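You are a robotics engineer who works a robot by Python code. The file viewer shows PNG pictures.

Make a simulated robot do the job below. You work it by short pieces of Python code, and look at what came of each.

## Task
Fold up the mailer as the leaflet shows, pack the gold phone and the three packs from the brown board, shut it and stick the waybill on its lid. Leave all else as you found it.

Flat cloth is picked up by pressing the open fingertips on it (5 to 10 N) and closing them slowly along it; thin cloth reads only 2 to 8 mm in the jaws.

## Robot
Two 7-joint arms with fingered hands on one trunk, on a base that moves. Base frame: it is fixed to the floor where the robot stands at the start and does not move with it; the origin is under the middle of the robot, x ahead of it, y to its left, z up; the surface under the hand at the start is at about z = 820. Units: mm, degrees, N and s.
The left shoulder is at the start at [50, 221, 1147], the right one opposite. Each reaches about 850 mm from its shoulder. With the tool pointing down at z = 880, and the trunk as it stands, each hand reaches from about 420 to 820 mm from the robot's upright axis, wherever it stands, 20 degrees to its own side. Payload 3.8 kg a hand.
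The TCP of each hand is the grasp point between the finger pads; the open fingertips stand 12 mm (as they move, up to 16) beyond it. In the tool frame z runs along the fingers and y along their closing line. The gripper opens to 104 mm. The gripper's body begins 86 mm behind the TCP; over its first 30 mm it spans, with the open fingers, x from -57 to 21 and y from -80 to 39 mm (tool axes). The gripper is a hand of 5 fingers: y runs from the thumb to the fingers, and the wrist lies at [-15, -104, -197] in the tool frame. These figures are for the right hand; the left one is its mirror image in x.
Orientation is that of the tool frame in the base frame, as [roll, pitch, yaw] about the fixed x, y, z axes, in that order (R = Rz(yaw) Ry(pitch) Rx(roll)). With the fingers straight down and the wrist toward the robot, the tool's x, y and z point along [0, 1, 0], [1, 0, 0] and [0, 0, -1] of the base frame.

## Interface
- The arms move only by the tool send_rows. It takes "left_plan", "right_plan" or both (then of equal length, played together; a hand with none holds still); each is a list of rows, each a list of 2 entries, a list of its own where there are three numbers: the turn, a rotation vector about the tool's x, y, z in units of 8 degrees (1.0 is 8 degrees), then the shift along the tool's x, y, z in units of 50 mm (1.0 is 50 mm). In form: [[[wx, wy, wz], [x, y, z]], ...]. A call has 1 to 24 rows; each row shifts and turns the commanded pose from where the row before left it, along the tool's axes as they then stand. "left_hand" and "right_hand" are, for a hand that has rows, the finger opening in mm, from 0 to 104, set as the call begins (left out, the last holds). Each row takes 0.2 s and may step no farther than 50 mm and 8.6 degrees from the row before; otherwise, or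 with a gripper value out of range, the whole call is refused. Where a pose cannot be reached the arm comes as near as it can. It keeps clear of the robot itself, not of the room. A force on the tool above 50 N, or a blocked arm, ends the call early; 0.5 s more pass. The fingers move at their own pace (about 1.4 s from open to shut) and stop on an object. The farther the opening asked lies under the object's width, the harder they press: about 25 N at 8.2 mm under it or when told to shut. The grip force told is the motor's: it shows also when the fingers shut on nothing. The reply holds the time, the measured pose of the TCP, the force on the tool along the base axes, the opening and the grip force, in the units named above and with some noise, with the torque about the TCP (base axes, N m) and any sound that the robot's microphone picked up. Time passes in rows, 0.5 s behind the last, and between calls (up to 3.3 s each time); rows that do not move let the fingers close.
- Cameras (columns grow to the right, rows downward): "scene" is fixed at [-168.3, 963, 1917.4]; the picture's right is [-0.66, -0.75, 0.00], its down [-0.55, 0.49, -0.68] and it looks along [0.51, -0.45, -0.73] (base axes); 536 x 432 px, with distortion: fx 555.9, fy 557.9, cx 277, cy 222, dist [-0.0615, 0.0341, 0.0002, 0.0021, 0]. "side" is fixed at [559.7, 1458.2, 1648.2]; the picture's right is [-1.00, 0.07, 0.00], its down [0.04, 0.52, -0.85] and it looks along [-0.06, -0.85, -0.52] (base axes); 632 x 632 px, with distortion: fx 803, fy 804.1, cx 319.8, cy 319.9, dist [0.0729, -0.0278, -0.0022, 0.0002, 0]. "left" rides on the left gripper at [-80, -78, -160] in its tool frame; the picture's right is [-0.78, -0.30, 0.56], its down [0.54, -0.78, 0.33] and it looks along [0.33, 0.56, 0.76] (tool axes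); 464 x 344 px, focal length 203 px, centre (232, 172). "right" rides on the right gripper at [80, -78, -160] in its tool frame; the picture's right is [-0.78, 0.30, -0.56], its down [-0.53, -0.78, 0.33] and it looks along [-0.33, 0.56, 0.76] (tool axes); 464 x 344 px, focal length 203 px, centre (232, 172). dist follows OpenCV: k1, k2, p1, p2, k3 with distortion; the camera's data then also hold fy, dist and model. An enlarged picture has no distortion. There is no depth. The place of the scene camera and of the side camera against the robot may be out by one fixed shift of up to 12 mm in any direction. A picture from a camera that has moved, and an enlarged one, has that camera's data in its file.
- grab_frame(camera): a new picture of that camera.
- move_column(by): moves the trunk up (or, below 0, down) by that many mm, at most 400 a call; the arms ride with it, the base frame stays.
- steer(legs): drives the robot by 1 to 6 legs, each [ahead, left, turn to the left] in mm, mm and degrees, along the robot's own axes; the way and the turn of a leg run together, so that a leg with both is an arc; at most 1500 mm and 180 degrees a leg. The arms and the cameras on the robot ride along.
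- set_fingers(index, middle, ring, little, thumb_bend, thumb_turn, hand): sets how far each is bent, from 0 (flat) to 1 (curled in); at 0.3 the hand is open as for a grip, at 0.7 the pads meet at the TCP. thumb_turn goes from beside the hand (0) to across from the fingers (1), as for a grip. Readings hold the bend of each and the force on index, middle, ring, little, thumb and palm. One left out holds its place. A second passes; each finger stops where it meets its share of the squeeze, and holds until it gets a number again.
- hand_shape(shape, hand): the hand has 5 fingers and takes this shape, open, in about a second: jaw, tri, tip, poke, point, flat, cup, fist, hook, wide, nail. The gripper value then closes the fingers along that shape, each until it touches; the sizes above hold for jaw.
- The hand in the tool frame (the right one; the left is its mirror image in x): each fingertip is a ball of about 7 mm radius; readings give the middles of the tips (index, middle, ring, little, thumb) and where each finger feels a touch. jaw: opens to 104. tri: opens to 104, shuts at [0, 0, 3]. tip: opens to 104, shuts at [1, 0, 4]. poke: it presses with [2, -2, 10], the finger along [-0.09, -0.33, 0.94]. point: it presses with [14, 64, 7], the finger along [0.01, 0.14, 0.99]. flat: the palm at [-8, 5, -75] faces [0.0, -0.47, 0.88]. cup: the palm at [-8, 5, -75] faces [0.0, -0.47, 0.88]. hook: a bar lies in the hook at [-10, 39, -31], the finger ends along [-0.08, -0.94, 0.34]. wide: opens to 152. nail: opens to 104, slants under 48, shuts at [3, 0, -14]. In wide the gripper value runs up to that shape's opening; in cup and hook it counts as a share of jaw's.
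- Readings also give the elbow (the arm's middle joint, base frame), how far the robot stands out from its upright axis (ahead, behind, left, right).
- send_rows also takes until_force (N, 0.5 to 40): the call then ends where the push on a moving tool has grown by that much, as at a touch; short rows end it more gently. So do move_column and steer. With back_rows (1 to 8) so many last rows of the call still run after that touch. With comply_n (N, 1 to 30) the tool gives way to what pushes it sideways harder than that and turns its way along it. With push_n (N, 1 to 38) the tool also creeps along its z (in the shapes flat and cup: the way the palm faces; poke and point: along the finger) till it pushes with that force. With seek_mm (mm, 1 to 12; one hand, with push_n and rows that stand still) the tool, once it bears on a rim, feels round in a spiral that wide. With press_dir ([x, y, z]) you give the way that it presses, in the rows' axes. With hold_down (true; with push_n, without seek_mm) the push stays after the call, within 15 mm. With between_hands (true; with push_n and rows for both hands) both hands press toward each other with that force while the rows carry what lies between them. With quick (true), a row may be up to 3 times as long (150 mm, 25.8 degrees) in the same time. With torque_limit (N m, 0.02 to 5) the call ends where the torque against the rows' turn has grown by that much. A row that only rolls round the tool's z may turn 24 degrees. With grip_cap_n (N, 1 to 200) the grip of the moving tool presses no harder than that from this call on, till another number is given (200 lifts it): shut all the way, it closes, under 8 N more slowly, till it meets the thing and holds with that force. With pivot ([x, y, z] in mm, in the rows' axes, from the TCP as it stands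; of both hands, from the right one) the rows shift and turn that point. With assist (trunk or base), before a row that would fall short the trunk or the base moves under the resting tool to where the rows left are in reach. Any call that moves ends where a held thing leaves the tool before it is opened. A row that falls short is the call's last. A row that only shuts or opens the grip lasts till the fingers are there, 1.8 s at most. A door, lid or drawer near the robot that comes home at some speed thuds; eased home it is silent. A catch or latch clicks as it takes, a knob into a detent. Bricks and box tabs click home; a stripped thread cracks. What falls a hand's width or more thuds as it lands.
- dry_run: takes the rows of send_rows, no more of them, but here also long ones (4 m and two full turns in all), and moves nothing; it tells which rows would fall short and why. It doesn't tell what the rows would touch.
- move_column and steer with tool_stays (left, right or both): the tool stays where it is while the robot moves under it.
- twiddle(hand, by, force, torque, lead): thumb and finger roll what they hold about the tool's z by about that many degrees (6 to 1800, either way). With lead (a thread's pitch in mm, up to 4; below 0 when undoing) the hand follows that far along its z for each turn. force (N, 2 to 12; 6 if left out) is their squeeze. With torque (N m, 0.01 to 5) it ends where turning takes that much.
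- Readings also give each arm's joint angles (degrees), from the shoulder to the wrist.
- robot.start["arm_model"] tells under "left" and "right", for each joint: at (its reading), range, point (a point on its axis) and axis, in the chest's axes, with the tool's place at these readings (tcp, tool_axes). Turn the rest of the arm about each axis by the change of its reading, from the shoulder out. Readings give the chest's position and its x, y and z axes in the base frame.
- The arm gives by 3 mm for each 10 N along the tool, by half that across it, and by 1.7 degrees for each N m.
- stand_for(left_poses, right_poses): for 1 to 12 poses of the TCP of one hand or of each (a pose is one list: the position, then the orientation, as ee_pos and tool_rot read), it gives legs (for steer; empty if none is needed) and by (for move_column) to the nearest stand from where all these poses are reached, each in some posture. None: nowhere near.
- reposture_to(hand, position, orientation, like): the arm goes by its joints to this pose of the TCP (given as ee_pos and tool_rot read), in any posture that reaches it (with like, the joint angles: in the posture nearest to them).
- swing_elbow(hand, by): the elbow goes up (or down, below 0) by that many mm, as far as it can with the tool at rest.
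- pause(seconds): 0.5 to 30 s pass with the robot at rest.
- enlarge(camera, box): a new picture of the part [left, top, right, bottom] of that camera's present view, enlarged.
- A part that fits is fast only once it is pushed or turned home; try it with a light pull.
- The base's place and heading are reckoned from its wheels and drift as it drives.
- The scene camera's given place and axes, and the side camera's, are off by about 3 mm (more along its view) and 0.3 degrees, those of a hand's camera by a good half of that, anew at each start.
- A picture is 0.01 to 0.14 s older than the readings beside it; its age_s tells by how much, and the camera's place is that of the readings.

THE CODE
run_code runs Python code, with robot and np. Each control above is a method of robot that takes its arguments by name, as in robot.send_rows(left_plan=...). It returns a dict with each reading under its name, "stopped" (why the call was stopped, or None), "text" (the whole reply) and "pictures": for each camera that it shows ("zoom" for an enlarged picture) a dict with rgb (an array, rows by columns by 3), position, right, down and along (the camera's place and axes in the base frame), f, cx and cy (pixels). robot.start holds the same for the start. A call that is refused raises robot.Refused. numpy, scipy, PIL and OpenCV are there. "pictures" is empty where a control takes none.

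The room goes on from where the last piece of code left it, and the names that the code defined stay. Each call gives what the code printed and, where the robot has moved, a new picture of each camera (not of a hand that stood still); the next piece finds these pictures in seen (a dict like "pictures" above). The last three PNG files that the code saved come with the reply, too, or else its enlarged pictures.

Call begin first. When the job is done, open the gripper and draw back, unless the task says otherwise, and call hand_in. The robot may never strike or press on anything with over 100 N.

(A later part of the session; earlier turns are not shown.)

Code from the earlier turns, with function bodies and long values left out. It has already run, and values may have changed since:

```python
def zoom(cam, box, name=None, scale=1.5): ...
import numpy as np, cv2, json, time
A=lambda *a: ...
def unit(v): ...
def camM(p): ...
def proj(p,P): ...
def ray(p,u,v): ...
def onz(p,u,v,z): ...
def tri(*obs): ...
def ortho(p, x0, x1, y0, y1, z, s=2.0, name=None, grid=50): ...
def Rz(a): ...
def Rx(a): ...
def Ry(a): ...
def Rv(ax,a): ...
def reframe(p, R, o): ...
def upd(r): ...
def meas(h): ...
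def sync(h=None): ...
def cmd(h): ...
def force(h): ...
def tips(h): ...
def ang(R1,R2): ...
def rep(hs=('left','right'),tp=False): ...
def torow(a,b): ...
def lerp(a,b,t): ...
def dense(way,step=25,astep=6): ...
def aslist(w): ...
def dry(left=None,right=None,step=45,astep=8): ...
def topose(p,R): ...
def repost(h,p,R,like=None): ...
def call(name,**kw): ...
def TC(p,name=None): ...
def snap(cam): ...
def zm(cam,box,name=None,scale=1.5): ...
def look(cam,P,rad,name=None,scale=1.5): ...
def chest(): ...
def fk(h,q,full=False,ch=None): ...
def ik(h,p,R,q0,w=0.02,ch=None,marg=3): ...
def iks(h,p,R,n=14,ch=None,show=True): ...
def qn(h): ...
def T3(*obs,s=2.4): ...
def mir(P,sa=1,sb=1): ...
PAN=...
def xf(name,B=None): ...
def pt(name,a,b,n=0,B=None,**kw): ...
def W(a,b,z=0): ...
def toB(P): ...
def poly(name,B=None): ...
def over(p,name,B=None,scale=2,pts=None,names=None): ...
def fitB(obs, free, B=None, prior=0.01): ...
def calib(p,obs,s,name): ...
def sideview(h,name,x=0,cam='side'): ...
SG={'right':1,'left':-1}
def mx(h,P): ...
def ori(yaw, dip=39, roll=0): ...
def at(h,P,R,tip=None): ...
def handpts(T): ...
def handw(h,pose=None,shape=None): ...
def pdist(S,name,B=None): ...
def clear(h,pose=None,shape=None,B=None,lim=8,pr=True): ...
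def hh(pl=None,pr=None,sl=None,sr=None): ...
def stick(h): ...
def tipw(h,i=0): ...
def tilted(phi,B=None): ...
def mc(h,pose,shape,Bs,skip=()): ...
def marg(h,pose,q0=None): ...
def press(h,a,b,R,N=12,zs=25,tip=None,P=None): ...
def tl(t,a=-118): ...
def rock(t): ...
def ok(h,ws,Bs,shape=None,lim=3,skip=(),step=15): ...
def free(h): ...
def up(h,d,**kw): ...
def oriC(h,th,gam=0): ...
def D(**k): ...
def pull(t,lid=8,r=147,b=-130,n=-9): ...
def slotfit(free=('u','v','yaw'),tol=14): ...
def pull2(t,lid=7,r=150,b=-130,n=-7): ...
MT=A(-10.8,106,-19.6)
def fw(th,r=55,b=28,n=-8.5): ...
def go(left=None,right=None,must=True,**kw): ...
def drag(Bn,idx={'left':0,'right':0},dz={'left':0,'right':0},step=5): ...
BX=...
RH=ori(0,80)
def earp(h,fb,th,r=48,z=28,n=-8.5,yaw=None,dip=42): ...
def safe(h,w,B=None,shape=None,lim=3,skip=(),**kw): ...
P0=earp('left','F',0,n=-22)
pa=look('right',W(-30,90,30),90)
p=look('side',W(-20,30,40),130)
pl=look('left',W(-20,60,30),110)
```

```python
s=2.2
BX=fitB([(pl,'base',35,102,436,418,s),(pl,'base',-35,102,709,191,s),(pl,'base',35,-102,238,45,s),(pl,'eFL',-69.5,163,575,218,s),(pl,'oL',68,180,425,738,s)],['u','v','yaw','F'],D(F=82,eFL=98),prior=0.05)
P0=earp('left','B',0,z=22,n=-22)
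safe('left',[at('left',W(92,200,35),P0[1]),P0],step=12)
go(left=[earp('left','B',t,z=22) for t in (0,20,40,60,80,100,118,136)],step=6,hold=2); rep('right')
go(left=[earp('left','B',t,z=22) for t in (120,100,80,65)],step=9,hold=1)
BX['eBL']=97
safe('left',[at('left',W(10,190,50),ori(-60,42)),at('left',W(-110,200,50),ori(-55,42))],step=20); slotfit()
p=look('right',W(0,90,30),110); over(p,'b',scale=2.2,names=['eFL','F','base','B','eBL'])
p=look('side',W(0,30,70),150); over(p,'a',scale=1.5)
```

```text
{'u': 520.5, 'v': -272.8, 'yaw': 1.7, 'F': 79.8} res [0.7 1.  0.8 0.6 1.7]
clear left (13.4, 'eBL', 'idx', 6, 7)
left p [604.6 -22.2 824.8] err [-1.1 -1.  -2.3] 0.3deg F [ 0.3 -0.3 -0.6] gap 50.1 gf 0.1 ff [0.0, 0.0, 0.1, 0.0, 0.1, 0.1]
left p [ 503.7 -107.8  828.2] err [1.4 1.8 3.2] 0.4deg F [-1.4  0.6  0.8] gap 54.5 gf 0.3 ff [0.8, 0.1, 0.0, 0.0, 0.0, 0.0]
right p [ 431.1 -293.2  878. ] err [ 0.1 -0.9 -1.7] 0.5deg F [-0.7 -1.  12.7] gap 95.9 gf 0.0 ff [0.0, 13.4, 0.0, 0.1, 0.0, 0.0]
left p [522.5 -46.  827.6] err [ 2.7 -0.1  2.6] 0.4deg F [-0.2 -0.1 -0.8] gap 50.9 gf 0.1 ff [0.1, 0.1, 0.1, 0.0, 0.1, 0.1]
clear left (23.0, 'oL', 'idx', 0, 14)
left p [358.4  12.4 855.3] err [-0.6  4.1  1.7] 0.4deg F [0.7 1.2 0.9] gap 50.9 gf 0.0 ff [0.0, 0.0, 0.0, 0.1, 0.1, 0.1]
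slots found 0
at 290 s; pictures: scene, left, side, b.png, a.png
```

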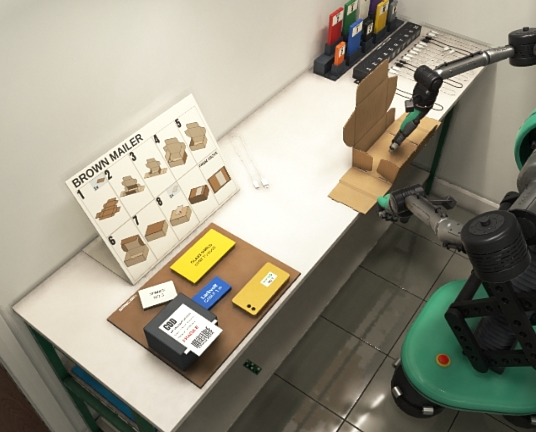

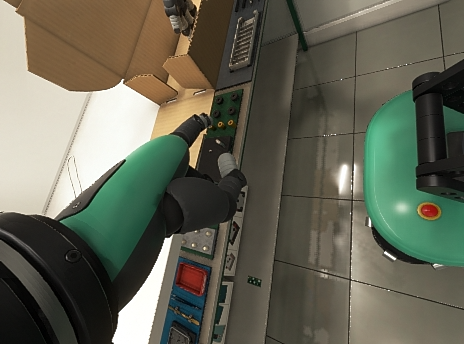

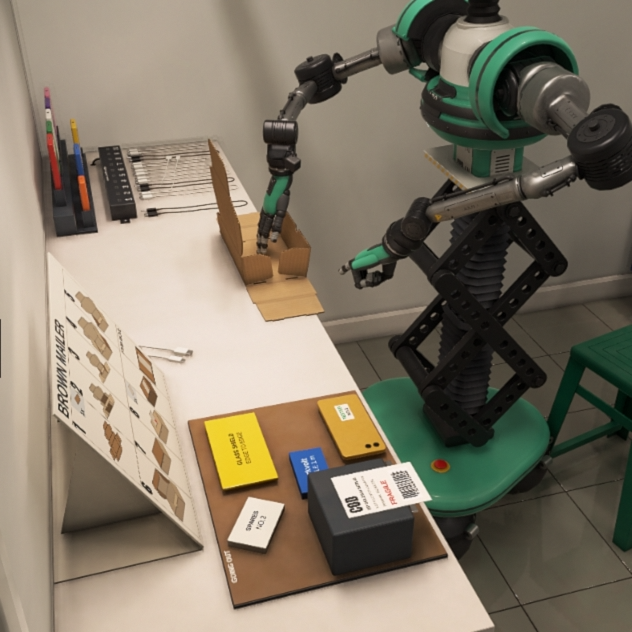

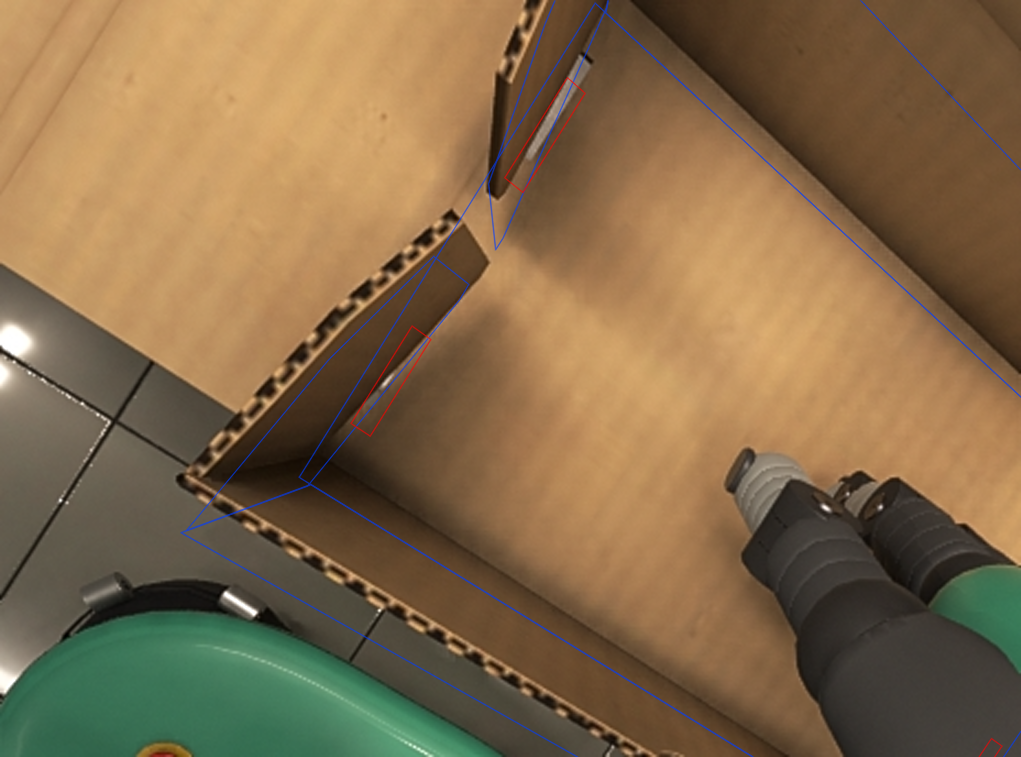

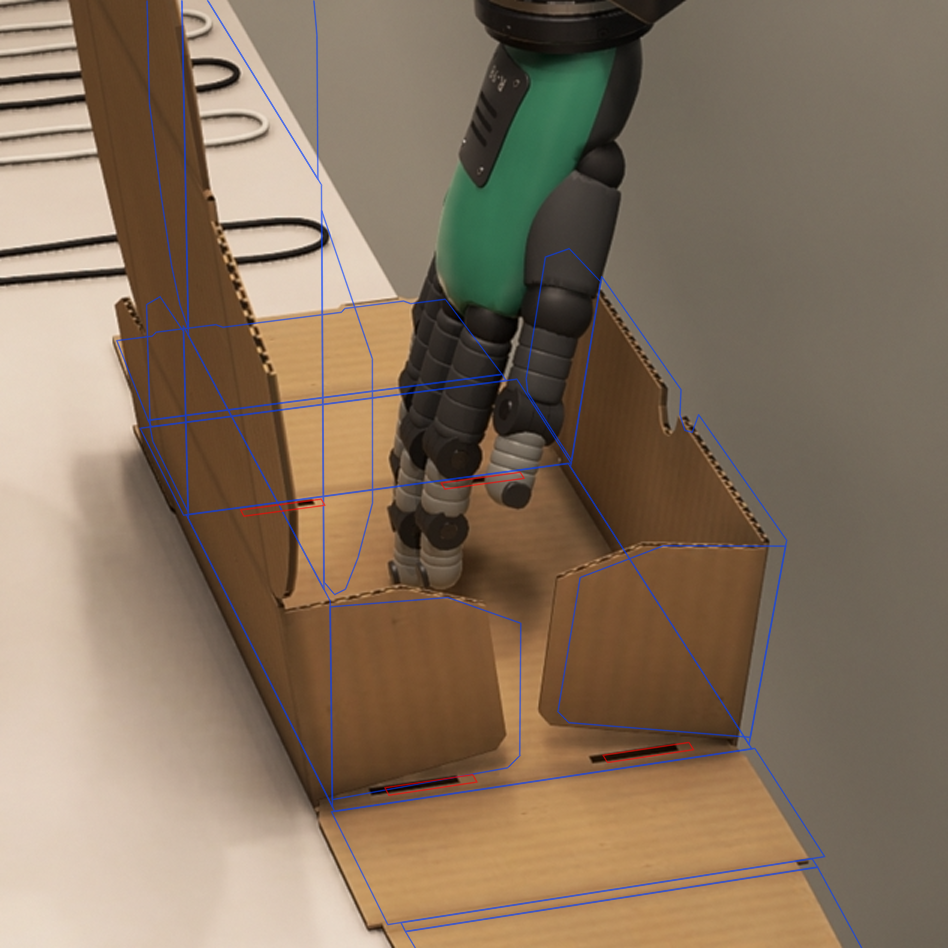

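```python
s=1.5
BX=fitB([(p,'base',35,102,414,785,s),(p,'base',-35,102,634,753,s),(p,'oL',-68,180,808,861,s),(p,'oL',68,180,367,926,s),(p,'F',-137.5,105,768,543,s),(p,'B',137.5,105,283,603,s),(p,'eFL',-119,167,557,577,s),(p,'eBL',119,167,486,605,s),(p,'iR',61,-255,113,340,s),(p,'wL',240,159,273,374,s),(p,'lid',268,98,209,198,s)],['u','v','yaw','F','B','lid','eFL','eBL'],prior=0.05)
up('right',40,step=8); safe('right',[at('right',W(0,-30,120),RH,MT),at('right',W(-30,-200,130),RH,MT),at('right',W(-70,-215,110),ori(62,42))],step=25)
stick('right')
safe('left',[at('left',W(-80,190,140),ori(-40,55))],step=25); call('hand_shape',hand='left',shape='flat')
RHl=ori(0,80)
safe('left',[at('left',W(-20,120,140),RHl,MT),at('left',W(0,28,130),RHl,MT),at('left',W(0,28,40),RHl,MT)],shape='flat',step=25)
press('left',0,28,RHl,14,zs=22,tip=MT); call('pause',seconds=1); rep('left',True)
p=look('side',W(0,30,70),170); over(p,'a',scale=1.4)
```

```text
{'u': 524.1, 'v': -273.5, 'yaw': 1.1, 'F': 81.2, 'B': 84.7, 'lid': -0.8, 'eFL': 101.9, 'eBL': 95.8} res [0.7 0.9 0.8 0.6 0.7 0.7 0.6 0.6 0.4 1.  0.6]
right p [ 430.9 -294.6  912.8] err [-0.1 -2.3 -6.9] 2.0deg F [-0.1 -0.7 -0.5] gap 95.9 gf 0.1 ff [0.1, 0.1, 0.0, 0.0, 0.1, 0.0]
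clear right (42.9, 'base', 'mid', 0, 28)
right p [ 424.3 -579.   913.7] err [1.1 0.3 0.1] 0.1deg F [-0.  -0.5  0.2] gap 95.9 gf 0.2 ff [0.1, 0.0, 0.1, 0.0, 0.1, 0.0]
clear left (70.4, 'oL', 'idx', 0, 8)
left p [371.1 -16.8 963.7] err [-2.3 -2.5 -1.8] 0.3deg F [-0.4 -0.4  0.4] gap 50.9 gf 0.1 ff [0.0, 0.0, 0.0, 0.0, 0.0, 0.0]
clear left (14.0, 'eFL', 'lit', 23, 24)
left p [ 431.9 -257.3  917.4] err [ 1.2 -1.   2.2] 0.3deg F [-0.1  0.2 -0.3] gap 0.2 gf 0.1 ff [0.0, 0.0, 0.1, 0.1, 0.1, 0.0]
  >> stopped in row 6 (left hand): the force on the tool changed by as much as was asked; the commanded pose now lies on the row's line, as far along as the tool got
left p [ 430.2 -255.5  881.5] err [0. 0. 0.] 0.0deg F [-3.9  0.4 13.3] gap 0.2 gf 0.0 ff [0.0, 13.3, 0.0, 0.0, 0.1, 0.1]
tip in box [-3.5  6.8 19.5]
left p [ 430.1 -255.7  881. ] err [-0.1 -0.2 -0.5] 0.1deg F [-6.6  1.6 12.7] gap 0.2 gf 0.0 ff [0.1, 13.0, 0.0, 0.0, 0.0, 0.1]
   tips [[520.4, -266.8, 839.5], [524.7, -243.8, 829.7], [520.9, -222.0, 838.4], [507.2, -201.0, 860.3], [502.9, -296.1, 881.1]]
   q [68.9, 19.5, -83.6, 89.7, 69.2, -89.0, 69.3] elbow [ 333.    54.7 1125.6]
at 312 s; pictures: scene, right, left, side, a.png
```

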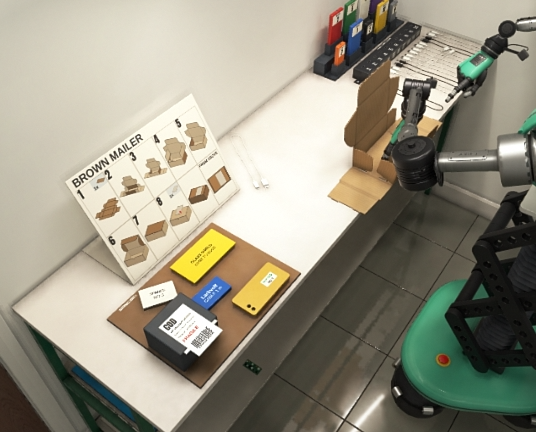

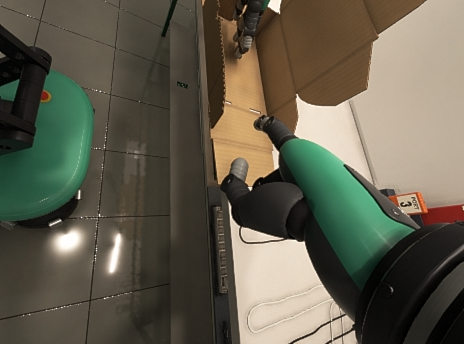

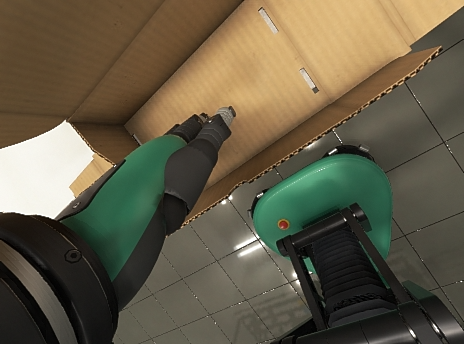

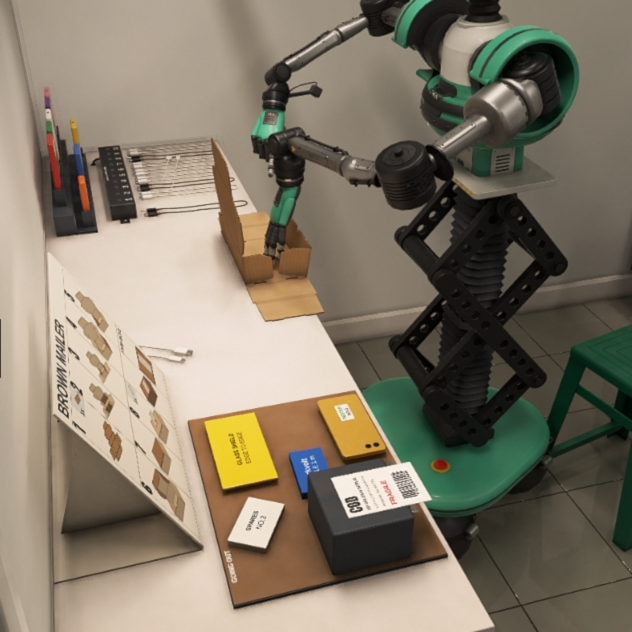

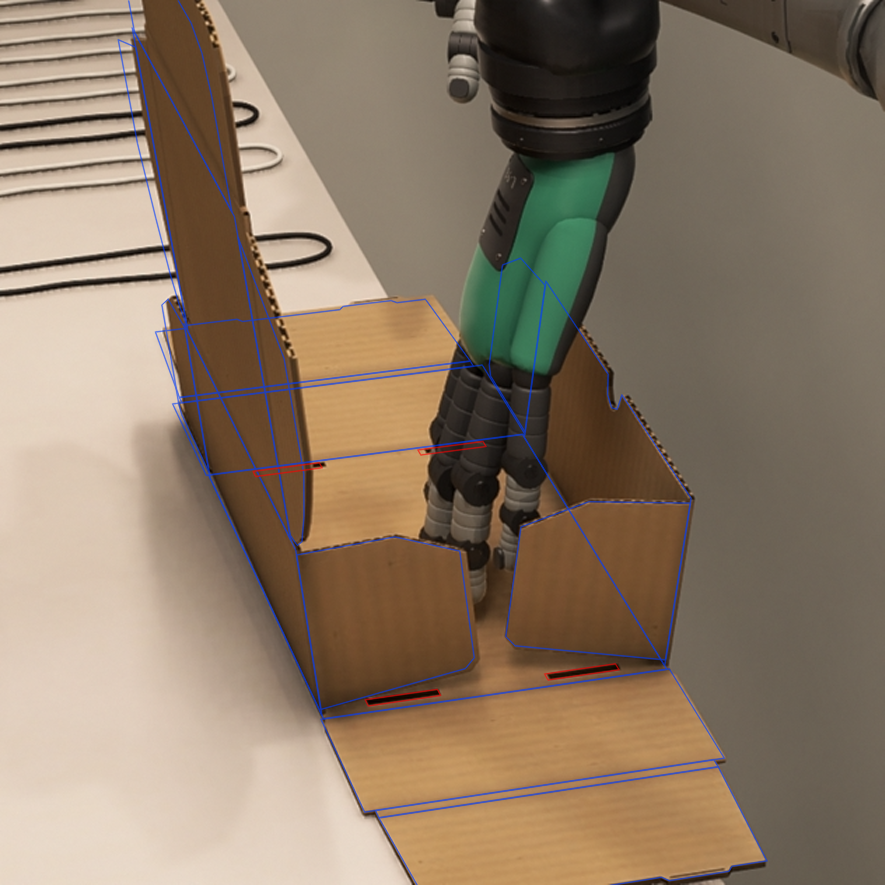

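```python
BX.update(yaw=0.6,u=523.5,B=85.5)
P0=earp('right','F',0,z=22,n=-22)
safe('right',[at('right',W(-95,-205,60),P0[1]),at('right',W(-95,-200,35),P0[1]),P0],step=15)
w=[earp('right','F',t,z=22) for t in (0,20,40,60,80,100,118,136)]; print(hh(None,w[-1],None,'stick'), dry(right=w)[:30])
go(right=w,step=6,hold=1); rep('left')
go(right=[earp('right','F',t,z=22) for t in (120,100,80,65)],step=9,hold=1); BX['eFR']=99
pl=look('left',W(-10,-100,30),100); over(pl,'a',scale=2,names=['eFR','F','base','B','eBR'])
P0=earp('right','B',0,z=22,n=-22)
safe('right',[at('right',W(-20,-195,60),ori(70,42)),at('right',W(95,-205,55),P0[1]),at('right',W(93,-195,35),P0[1]),P0],step=18)
w=[earp('right','B',t,z=22) for t in (0,20,40,60,80,100,118,137)]; print(hh(None,w[-1],None,'stick'), dry(right=w)[:30])
go(right=w,step=6,hold=1); rep('left')
go(right=[earp('right','B',t,z=22) for t in (120,100,80,65)],step=9,hold=1); BX['eBR']=97
safe('right',[at('right',W(10,-190,50),ori(60,42)),at('right',W(-110,-215,50),ori(45,42))],step=20)
pl=look('left',W(-10,-100,30),100); over(pl,'b',scale=2,names=['eFR','F','base','B','eBR'])
```

```text
clear right (12.6, 'eFR', 'idx', 9, 10)
right p [ 399.  -518.7  822.1] err [ 0.  -1.4 -0.6] 0.1deg F [-0.9 -0.7  0. ] gap 50.6 gf 0.2 ff [0.0, 0.1, 0.1, 0.0, 0.0, 0.0]
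(48.9, 'thumb', 'idx') every row is in reach
right fi
right p [ 495.3 -445.4  831.3] err [-0.4  0.8 -0.8] 0.3deg F [ 1.3 -0.5 -0.3] gap 60.1 gf 0.5 ff [0.8, 0.0, 0.0, 0.0, 0.0, 0.0]
left p [ 432.2 -255.2  879. ] err [ 1.9  0.3 -2.5] 0.6deg F [-0.6  0.6 14.1] gap 0.2 gf 0.0 ff [0.0, 14.3, 0.0, 0.1, 0.0, 0.0]
right p [ 479.5 -498.9  831.6] err [ 0.1  2.9 -0.6] 0.3deg F [ 0.2 -0.6  0.1] gap 51.5 gf 0.1 ff [0.0, 0.0, 0.1, 0.1, 0.1, 0.0]
Traceback (most recent call last):
  File "code63", line 9, in <module>
    safe('right',[at('right',W(-20,-195,60),ori(70,42)),at('right',W(95,-205,55),P0[1]),at('right',W(93,-195,35),P0[1]),P0],step=18)
    ~~~~^^^^^^^^^^^^^^^^^^^^^^^^^^^^^^^^^^^^^^^^^^^^^^^^^^^^^^^^^^^^^^^^^^^^^^^^^^^^^^^^^^^^^^^^^^^^^^^^^^^^^^^^^^^^^^^^^^^^^^^^^^^^
  File "code59", line 4, in safe
    if 'every row' not in t: raise RuntimeError(t)
                             ^^^^^^^^^^^^^^^^^^^^^
RuntimeError: right hand would fall short: row 2, 3 (row 2: the arm is stretched; short by 6.0 mm and 1.0 degrees; another posture of the arm reaches the last pose; with assist the robot looks for a place from which the rows are in reach)
right fingertips at the last pose, as now bent (base frame): [[691.0, -283.0, 844.0], [729.0, -381.0, 882.0], [744.0, -381.0, 885.0], [756.0, -380.0, 890.0], [696.0, -350.0, 849.0]]
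at 324 s; pictures: scene, right, side, a.png
```

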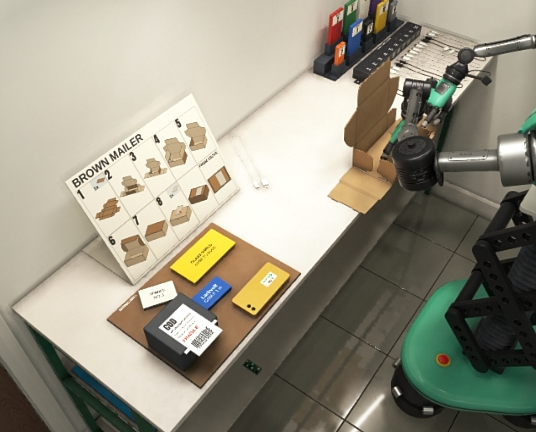

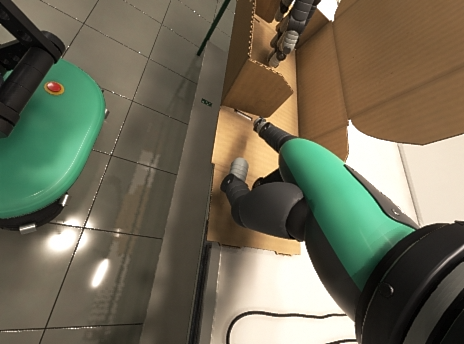

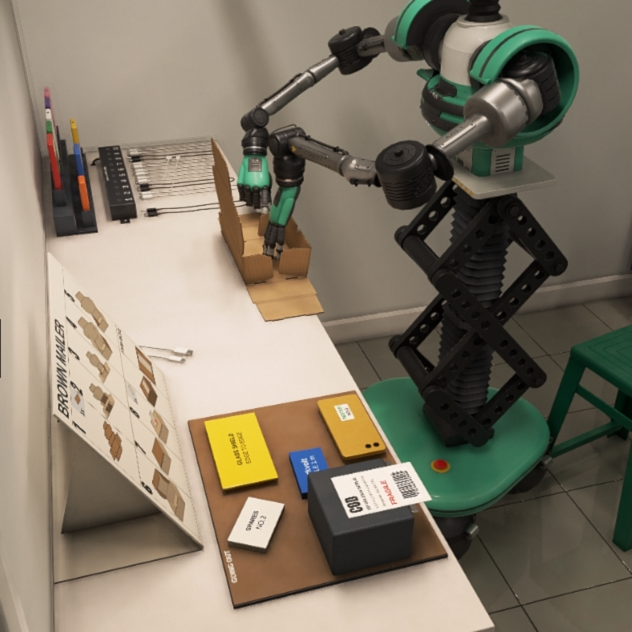

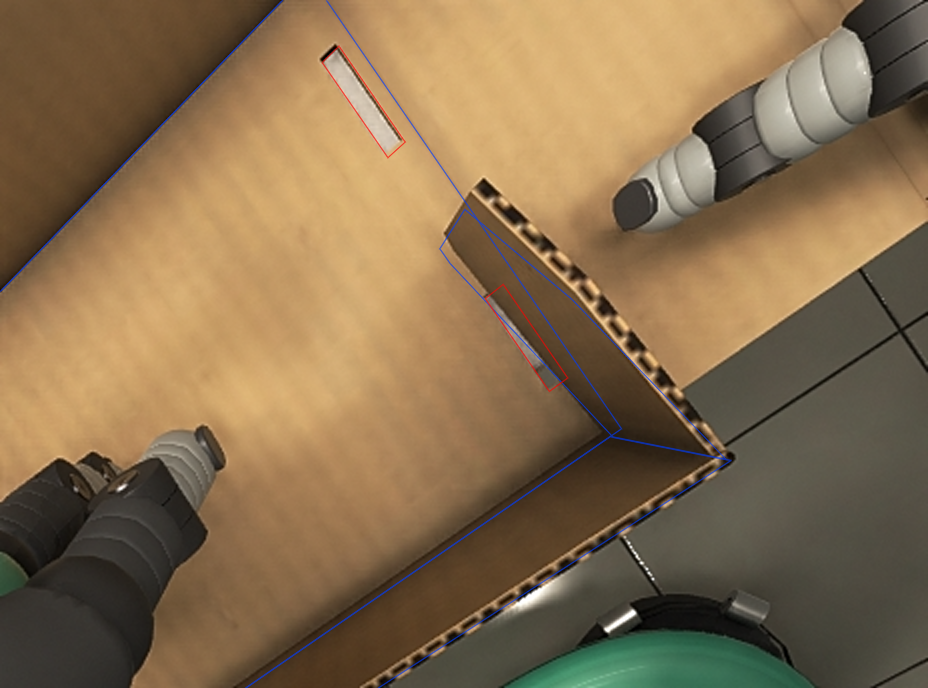

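```python
BX['eFR']=96.5
ey=lambda t: np.interp(t,[0,70,140],[76,68,58])
P0=earp('right','B',0,z=22,n=-22,yaw=76)
safe('right',[at('right',W(-20,-195,60),ori(70,42)),at('right',W(88,-192,45),P0[1]),at('right',W(91,-185,30),P0[1]),P0],step=18)
w=[earp('right','B',t,z=22,yaw=ey(t)) for t in (0,20,40,60,80,100,118,138)]; print(hh(None,w[-1],None,'stick'), dry(right=w)[:30])
go(right=w,step=6,hold=1); rep('left')
go(right=[earp('right','B',t,z=22,yaw=ey(t)) for t in (120,100,80,65)],step=9,hold=1); BX['eBR']=97
safe('right',[at('right',W(10,-190,50),ori(60,42)),at('right',W(-110,-215,50),ori(45,42))],step=20)
pl=look('left',W(0,-100,30),110); over(pl,'b',scale=2,names=['eFR','F','base','B','eBR'])
p=look('side',W(0,30,70),170); over(p,'a',scale=1.4)
```

```text
clear right (6.7, 'eBR', 'idx', 17, 18)
right p [ 605.9 -520.9  823.2] err [ 1.5 -0.  -1.4] 0.5deg F [-0.7  0.5  0.2] gap 51.5 gf 0.0 ff [0.0, 0.0, 0.1, 0.1, 0.1, 0.1]
(62.0, 'thumb', 'idx') every row is in reach
right fi
right p [ 513.4 -438.   831.3] err [-1.5 -2.4  2. ] 0.5deg F [-1.  -2.3  0.6] gap 52.2 gf 0.8 ff [1.3, 0.0, 0.0, 0.0, 0.1, 0.0]
left p [ 432.  -257.   879.4] err [ 1.7 -1.5 -2.1] 0.7deg F [-1.9  0.4 14.3] gap 0.2 gf 0.2 ff [0.0, 14.7, 0.0, 0.1, 0.0, 0.0]
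right p [ 529.1 -501.   831.7] err [-1.2 -1.7  2.3] 0.4deg F [-0.2  0.7 -0.2] gap 53.7 gf 0.0 ff [0.0, 0.0, 0.0, 0.0, 0.0, 0.1]
clear right (29.1, 'oR', 'idx', 0, 15)
right p [ 354.3 -567.5  854.2] err [-1.8 -2.6  0.6] 0.3deg F [ 0.2  0.4 -0.7] gap 53.7 gf 0.1 ff [0.0, 0.0, 0.0, 0.0, 0.0, 0.0]
at 340 s; pictures: scene, right, side, b.png, a.png
```

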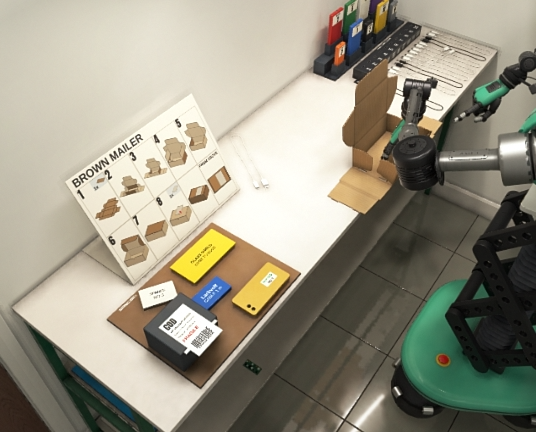

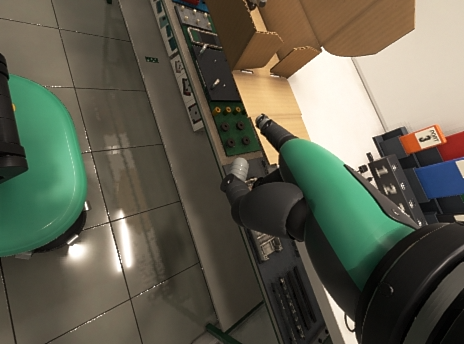

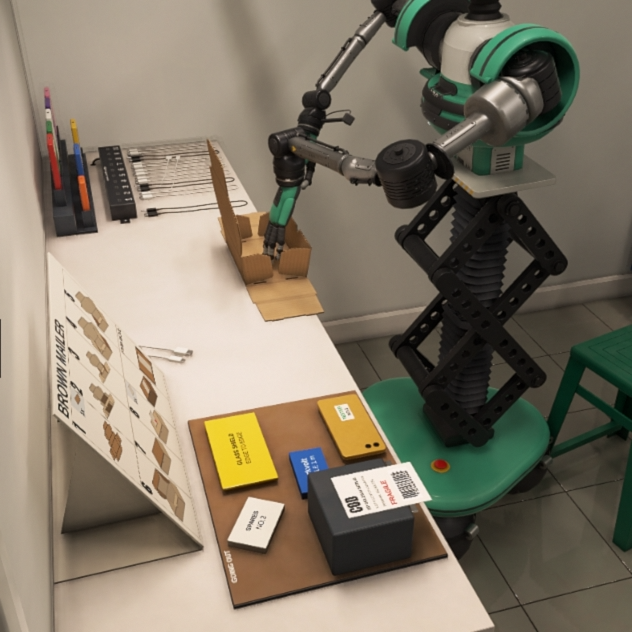

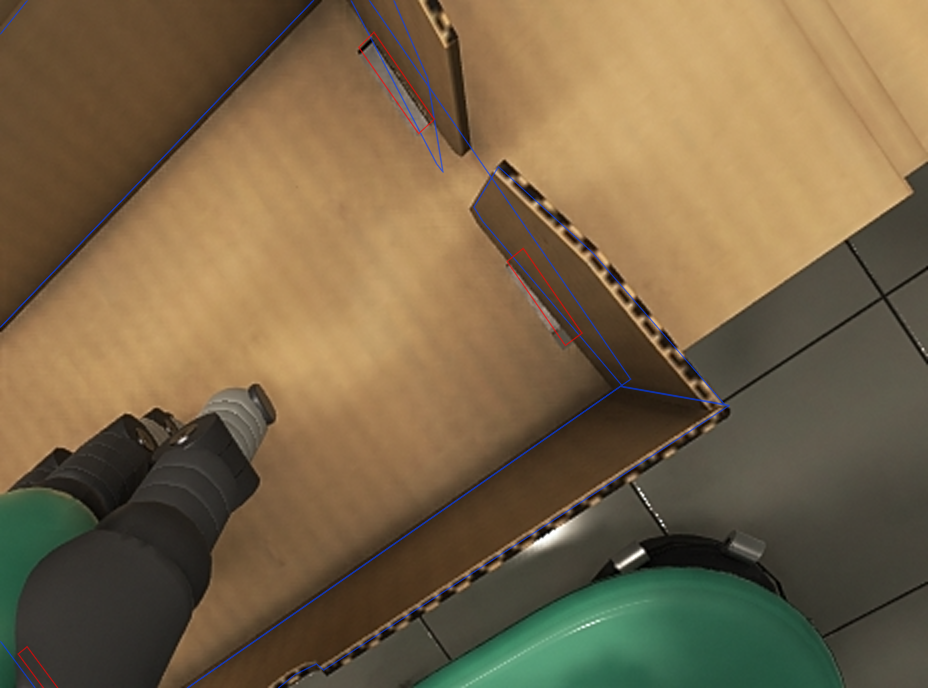

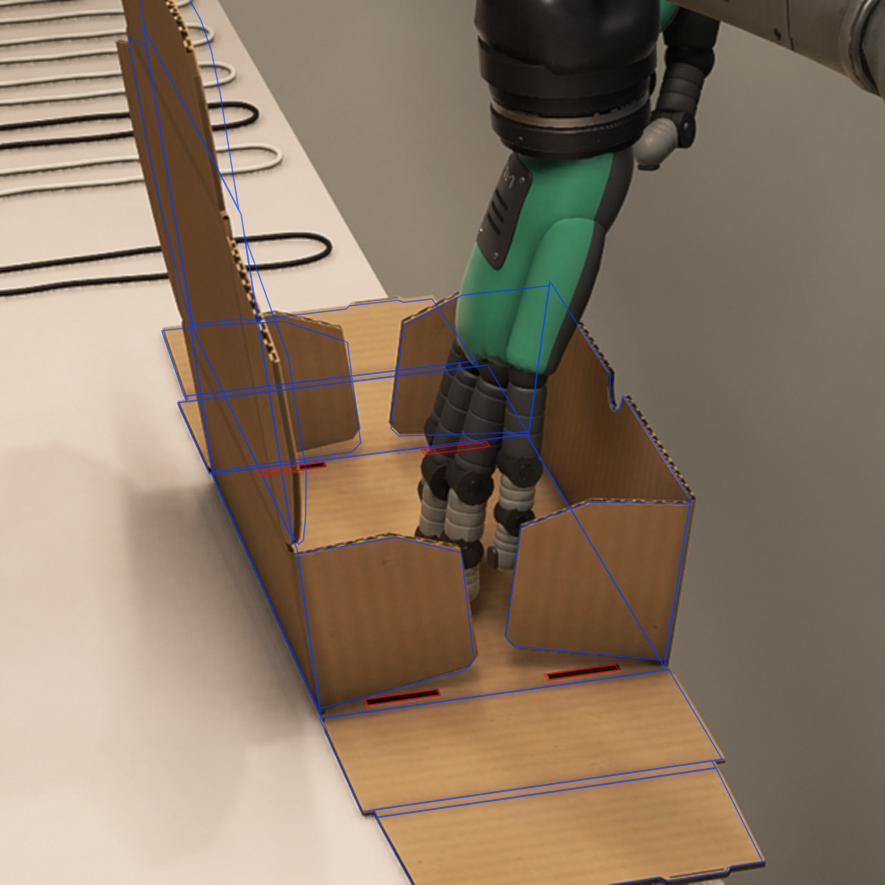

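```python
BX.update(B=83,eBR=90.5)
res=[]
for yaw in (-60,-75,-90):
  for dip in (74,82):
    for a,b in ((0,40),(-6,45),(0,25)):
        P=at('left',W(a,b,10),ori(yaw,dip),MT); S=handw('left',P,'flat'); Bq=D(oR=90,sR=45,iR=45)
        m=min((round(float(pdist(S,k,Bq).min()),1),k) for k in PAN if k!='base'); res.append((m,yaw,dip,a,b,marg('left',P)[:2]))
for x in sorted(res,key=lambda x:-x[0][0])[:8]: print(x)
def sp(h,th,a,yaw,r=60,dip=32,n=-8.5):
    s=-SG[h]; nm='o'+('L' if h=='left' else 'R')
    return at(h,pt(nm,a,s*(108+r),n,D(**{nm:th})),ori(BX['yaw']-s*yaw,dip))
for th,a,yaw in ((25,-55,15),(40,-50,20),(55,-45,32),(70,-40,45),(88,-35,55)):
    P=sp('right',th,a,yaw); print(th,clear('right',P,'stick',D(oR=th),lim=10,pr=False),marg('right',P)[:2])
```

```text
((16.4, 'F'), -90, 82, 0, 40, (np.float64(0.0), 28))
((16.4, 'F'), -90, 82, 0, 25, (np.float64(0.0), 28))
((16.0, 'F'), -90, 74, 0, 25, (np.float64(0.0), 34))
((14.6, 'eFL'), -90, 74, 0, 40, (np.float64(0.0), 34))
((14.2, 'F'), -60, 82, 0, 40, (np.float64(0.0), 25))
((14.2, 'F'), -60, 82, 0, 25, (np.float64(0.0), 25))
((13.5, 'F'), -75, 82, 0, 40, (np.float64(0.0), 27))
((13.5, 'F'), -75, 82, 0, 25, (np.float64(0.0), 26))
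25 {'oR': (-7.0, 'idx'), 'sR': (-3.7, 'idx'), 'iR': (0.5, 'idx')} (np.float64(4.2), 3)
40 {'oR': (-7.1, 'idx'), 'sR': (-7.2, 'idx'), 'iR': (-6.1, 'idx')} (np.float64(0.1), 15)
55 {'oR': (-1.0, 'idx'), 'sR': (-1.7, 'idx'), 'iR': (-1.7, 'idx')} (np.float64(0.1), 20)
70 {'oR': (0.3, 'idx'), 'sR': (3.2, 'idx'), 'iR': (4.6, 'idx')} (np.float64(0.0), 26)
88 {'eFR': (9.9, 'idx'), 'oR': (0.3, 'idx'), 'sR': (5.8, 'idx'), 'iR': (9.2, 'idx')} (np.float64(0.0), 33)
at 340 s; pictures: none, as the robot has not moved
```

```python
up('left',25,step=8)
RHl=ori(-88,78)
safe('left',[at('left',W(0,20,60),ori(-40,80),MT),at('left',W(0,34,50),RHl,MT),at('left',W(0,34,30),RHl,MT)],shape='flat',step=15)
press('left',0,34,RHl,14,zs=20,tip=MT); call('pause',seconds=1); rep('left',True)
RS=ori(36,33)
w=[at('right',W(-100,-195,20),RS),at('right',W(-95,-190,-30),RS),at('right',W(-57,-163,-30),RS)]
print(W(-57,-163,-30))
safe('right',w,lim=0,step=12)
p=look('side',W(0,-60,50),170); over(p,'a',scale=1.4,pts=[tipw('right')])
pl=look('left',W(0,-100,30),110); over(pl,'b',scale=2,names=['eFR','F','base','B','eBR','oR'])
```

```text
left p [ 430.5 -254.2  899.8] err [ 0.3  1.3 -6.7] 1.9deg F [ 0.1 -1.3  0.4] gap 0.2 gf 0.0 ff [0.0, 0.0, 0.0, 0.0, 0.0, 0.0]
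clear left (13.8, 'eFL', 'lit', 0, 15)
left p [ 509.4 -147.2  900.2] err [ 0.4 -2.  -1.8] 0.1deg F [-0.3 -0.  -0.5] gap 0.2 gf 0.0 ff [0.0, 0.1, 0.1, 0.0, 0.0, 0.0]
  >> stopped in row 5 (left hand): the force on the tool changed by as much as was asked; the commanded pose now lies on the row's line, as far along as the tool got
left p [ 509.3 -142.8  876.8] err [0. 0. 0.] 0.0deg F [ 0.   4.3 11.1] gap 0.2 gf 0.1 ff [0.0, 12.3, 0.0, 0.0, 0.0, 0.1]
tip in box [-21.7  39.   18. ]
left p [ 510.1 -143.5  875.2] err [ 0.9 -0.7 -1.6] 0.3deg F [-0.4  3.2 11.9] gap 0.2 gf 0.1 ff [0.1, 12.2, 0.0, 0.1, 0.0, 0.0]
   tips [[502.1, -235.6, 837.3], [524.9, -242.7, 828.0], [546.9, -234.8, 836.4], [568.3, -219.5, 857.4], [472.0, -217.5, 878.1]]
   q [73.3, 25.2, -86.6, 83.4, 72.3, -82.7, -29.4] elbow [ 332.2   83.8 1146.2]
[ 468.2 -437.1  790.5]
clear right (-0.6, 'oR', 'idx', 11, 12)
Traceback (most recent call last):
  File "code66", line 8, in <module>
    safe('right',w,lim=0,step=12)
    ~~~~^^^^^^^^^^^^^^^^^^^^^^^^^
  File "code59", line 5, in safe
    if not ok(h,w,B or BX,shape,lim,skip): raise RuntimeError('collision')
                                           ^^^^^^^^^^^^^^^^^^^^^^^^^^^^^^^
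RuntimeError: collision
at 350 s; pictures: scene, left, side
```

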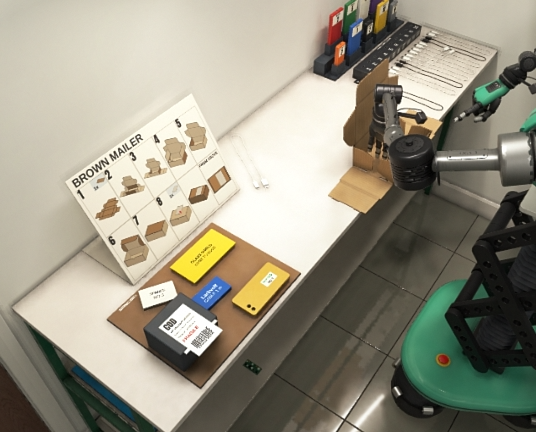

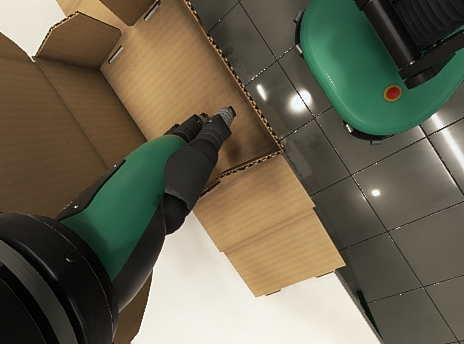

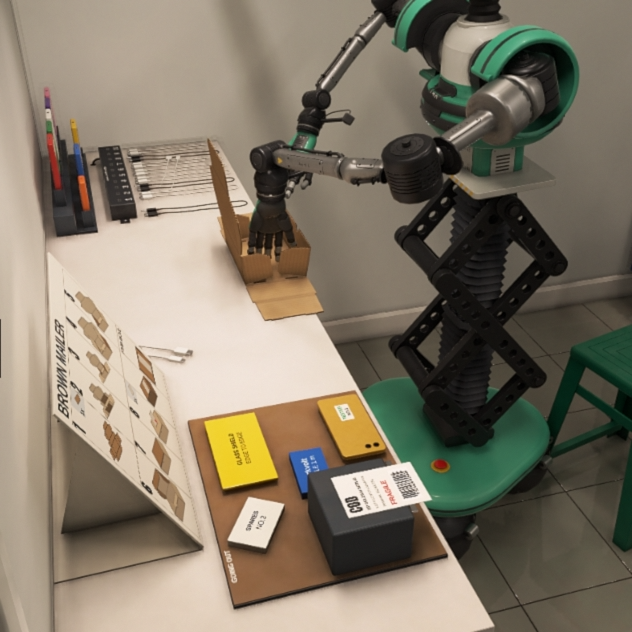

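```python
w=[at('right',W(-100,-195,20),RS),at('right',W(-95,-190,-34),RS),at('right',W(-58,-163,-34),RS)]
safe('right',w,lim=0,step=12); print(tipw('right'))
go(right=[at('right',W(-58,-163,14),RS),sp('right',30,-55,38,r=56),sp('right',45,-50,42,r=56)],step=6,hold=2); rep('left')
p=look('side',W(0,-80,50),170); over(p,'a',D(oR=52),scale=1.3,pts=[tipw('right')])
pl=look('left',W(0,-120,40),120); over(pl,'b',D(oR=52),scale=2,names=['eFR','F','base','B','eBR','oR','iR'])
```

```text
clear right (3.0, 'oR', 'idx', 11, 12)
right p [ 398.7 -501.3  752.8] err [-1.  -1.4 -2.1] 0.1deg F [ 0.8 -1.1  0.3] gap 53.7 gf 0.0 ff [0.1, 0.1, 0.1, 0.0, 0.1, 0.1]
[ 468.9 -435.8  790.1]
right p [ 414.9 -494.8  822.1] err [-0.7  2.6  0.5] 0.4deg F [ 0.  -0.8 -1.2] gap 55.6 gf 0.7 ff [1.9, 0.0, 0.0, 0.0, 0.0, 0.0]
left p [ 513.1 -146.8  874.3] err [ 3.8 -4.  -2.5] 1.0deg F [ 2.4 -0.6 13.5] gap 0.2 gf 0.0 ff [0.0, 13.2, 0.0, 0.0, 0.0, 0.0]
at 358 s; pictures: scene, right, side, a.png, b.png
```

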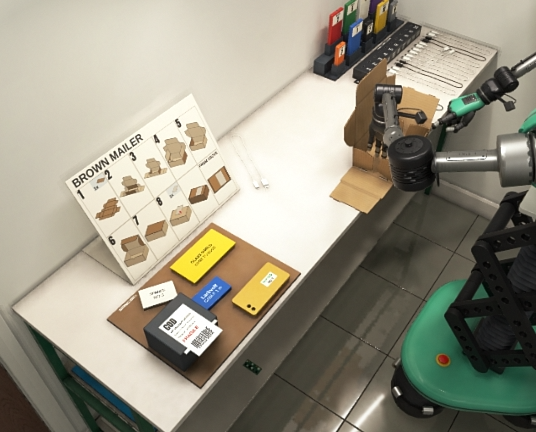

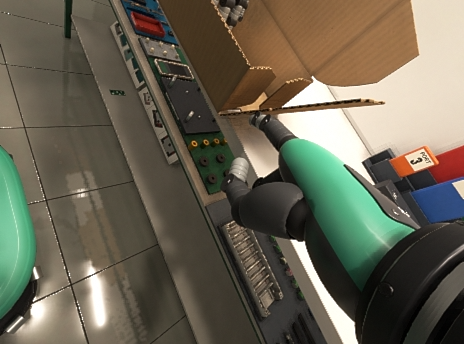

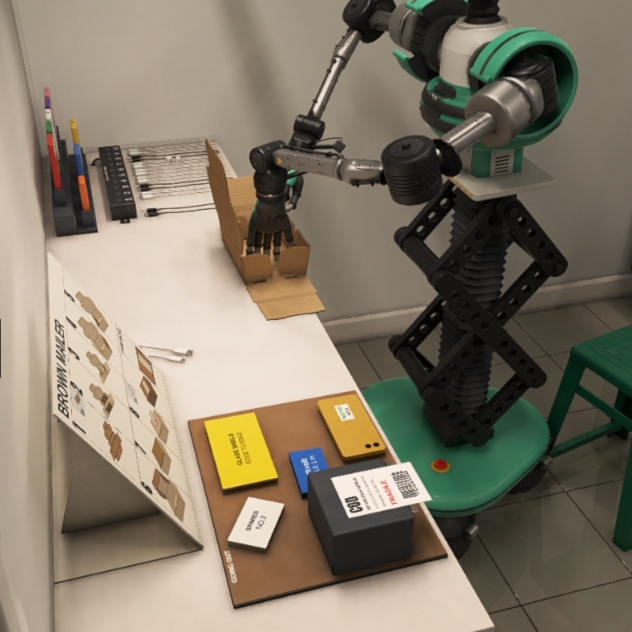

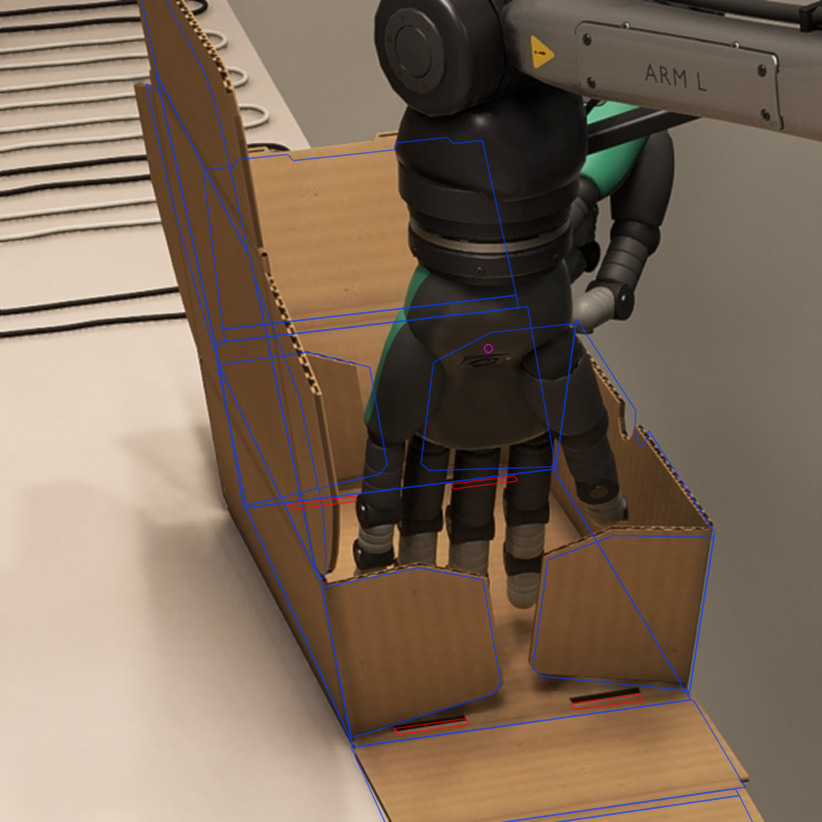

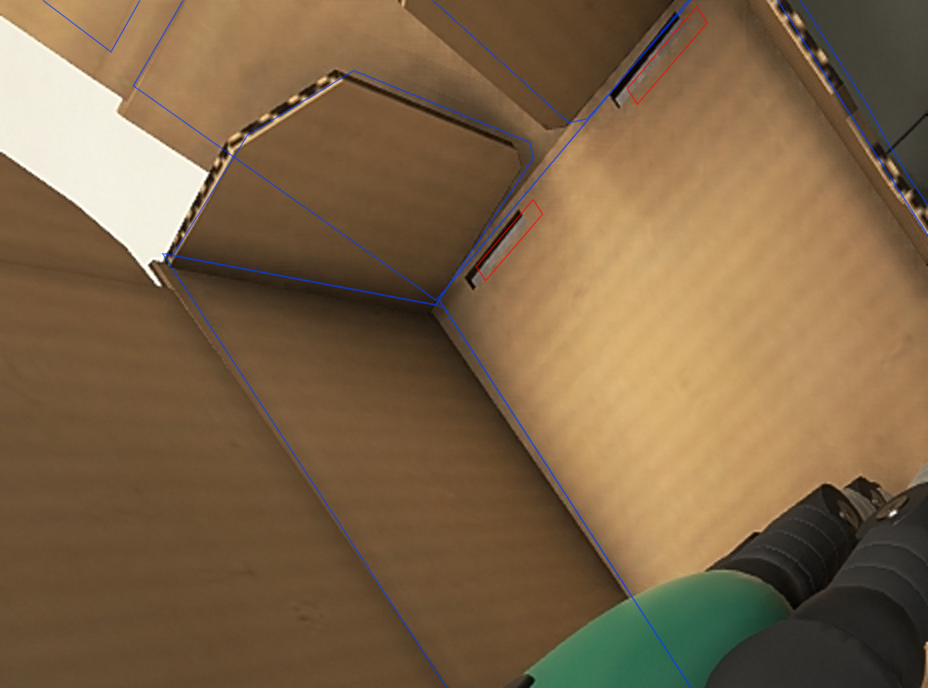

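```python
Bt=fitB([(pl,'base',35,-102,497,250,2),(pl,'base',-35,-102,652,60,2),(pl,'oR',68,-180,120,110,2),(pl,'B',137.5,-105,152,262,2),(p,'base',35,102,430,720,1.3),(p,'base',-35,102,605,696,1.3),(p,'oL',-68,180,748,777,1.3),(p,'F',-137.5,105,711,527,1.3)],['u','v','yaw','oR','B','F'],D(oR=48),prior=0.05)
BX.update(Bt)
def ip(h,tho,top,a,yaw,r=45,dip=32,n=-8.5):
    s=-SG[h]; k='L' if h=='left' else 'R'
    return at(h,pt('i'+k,a,s*(185.5+r),n,D(**{'o'+k:tho,'s'+k:top/2,'i'+k:top/2})),ori(BX['yaw']-s*yaw,dip))
w=[sp('right',60,-42,50,r=56),sp('right',72,-36,58,r=58),sp('right',55,-30,65,r=62,n=-20)]
go(right=w,step=7,hold=1); rep('left')
pr=look('right',W(0,-140,60),110); over(pr,'a',D(oR=45),scale=2,names=['eFR','F','base','B','eBR','oR','iR'])
```

```text
{'u': 525.8, 'v': -276.2, 'yaw': 2.2, 'oR': 54.5, 'B': 84.0, 'F': 81.5} res [0.5 1.2 1.3 0.1 2.2 1.1 1.  0.3]
right p [ 476.2 -525.   828.7] err [-0.7  0.4  1.3] 0.2deg F [ 0.7  0.  -0.2] gap 48.9 gf 0.0 ff [0.0, 0.0, 0.1, 0.0, 0.0, 0.0]
left p [ 513.1 -146.8  874.1] err [ 3.8 -4.  -2.7] 1.1deg F [ 1.1  0.4 13.8] gap 0.2 gf 0.1 ff [0.0, 13.9, 0.0, 0.0, 0.0, 0.0]
at 364 s; pictures: scene, right, side, a.png
```

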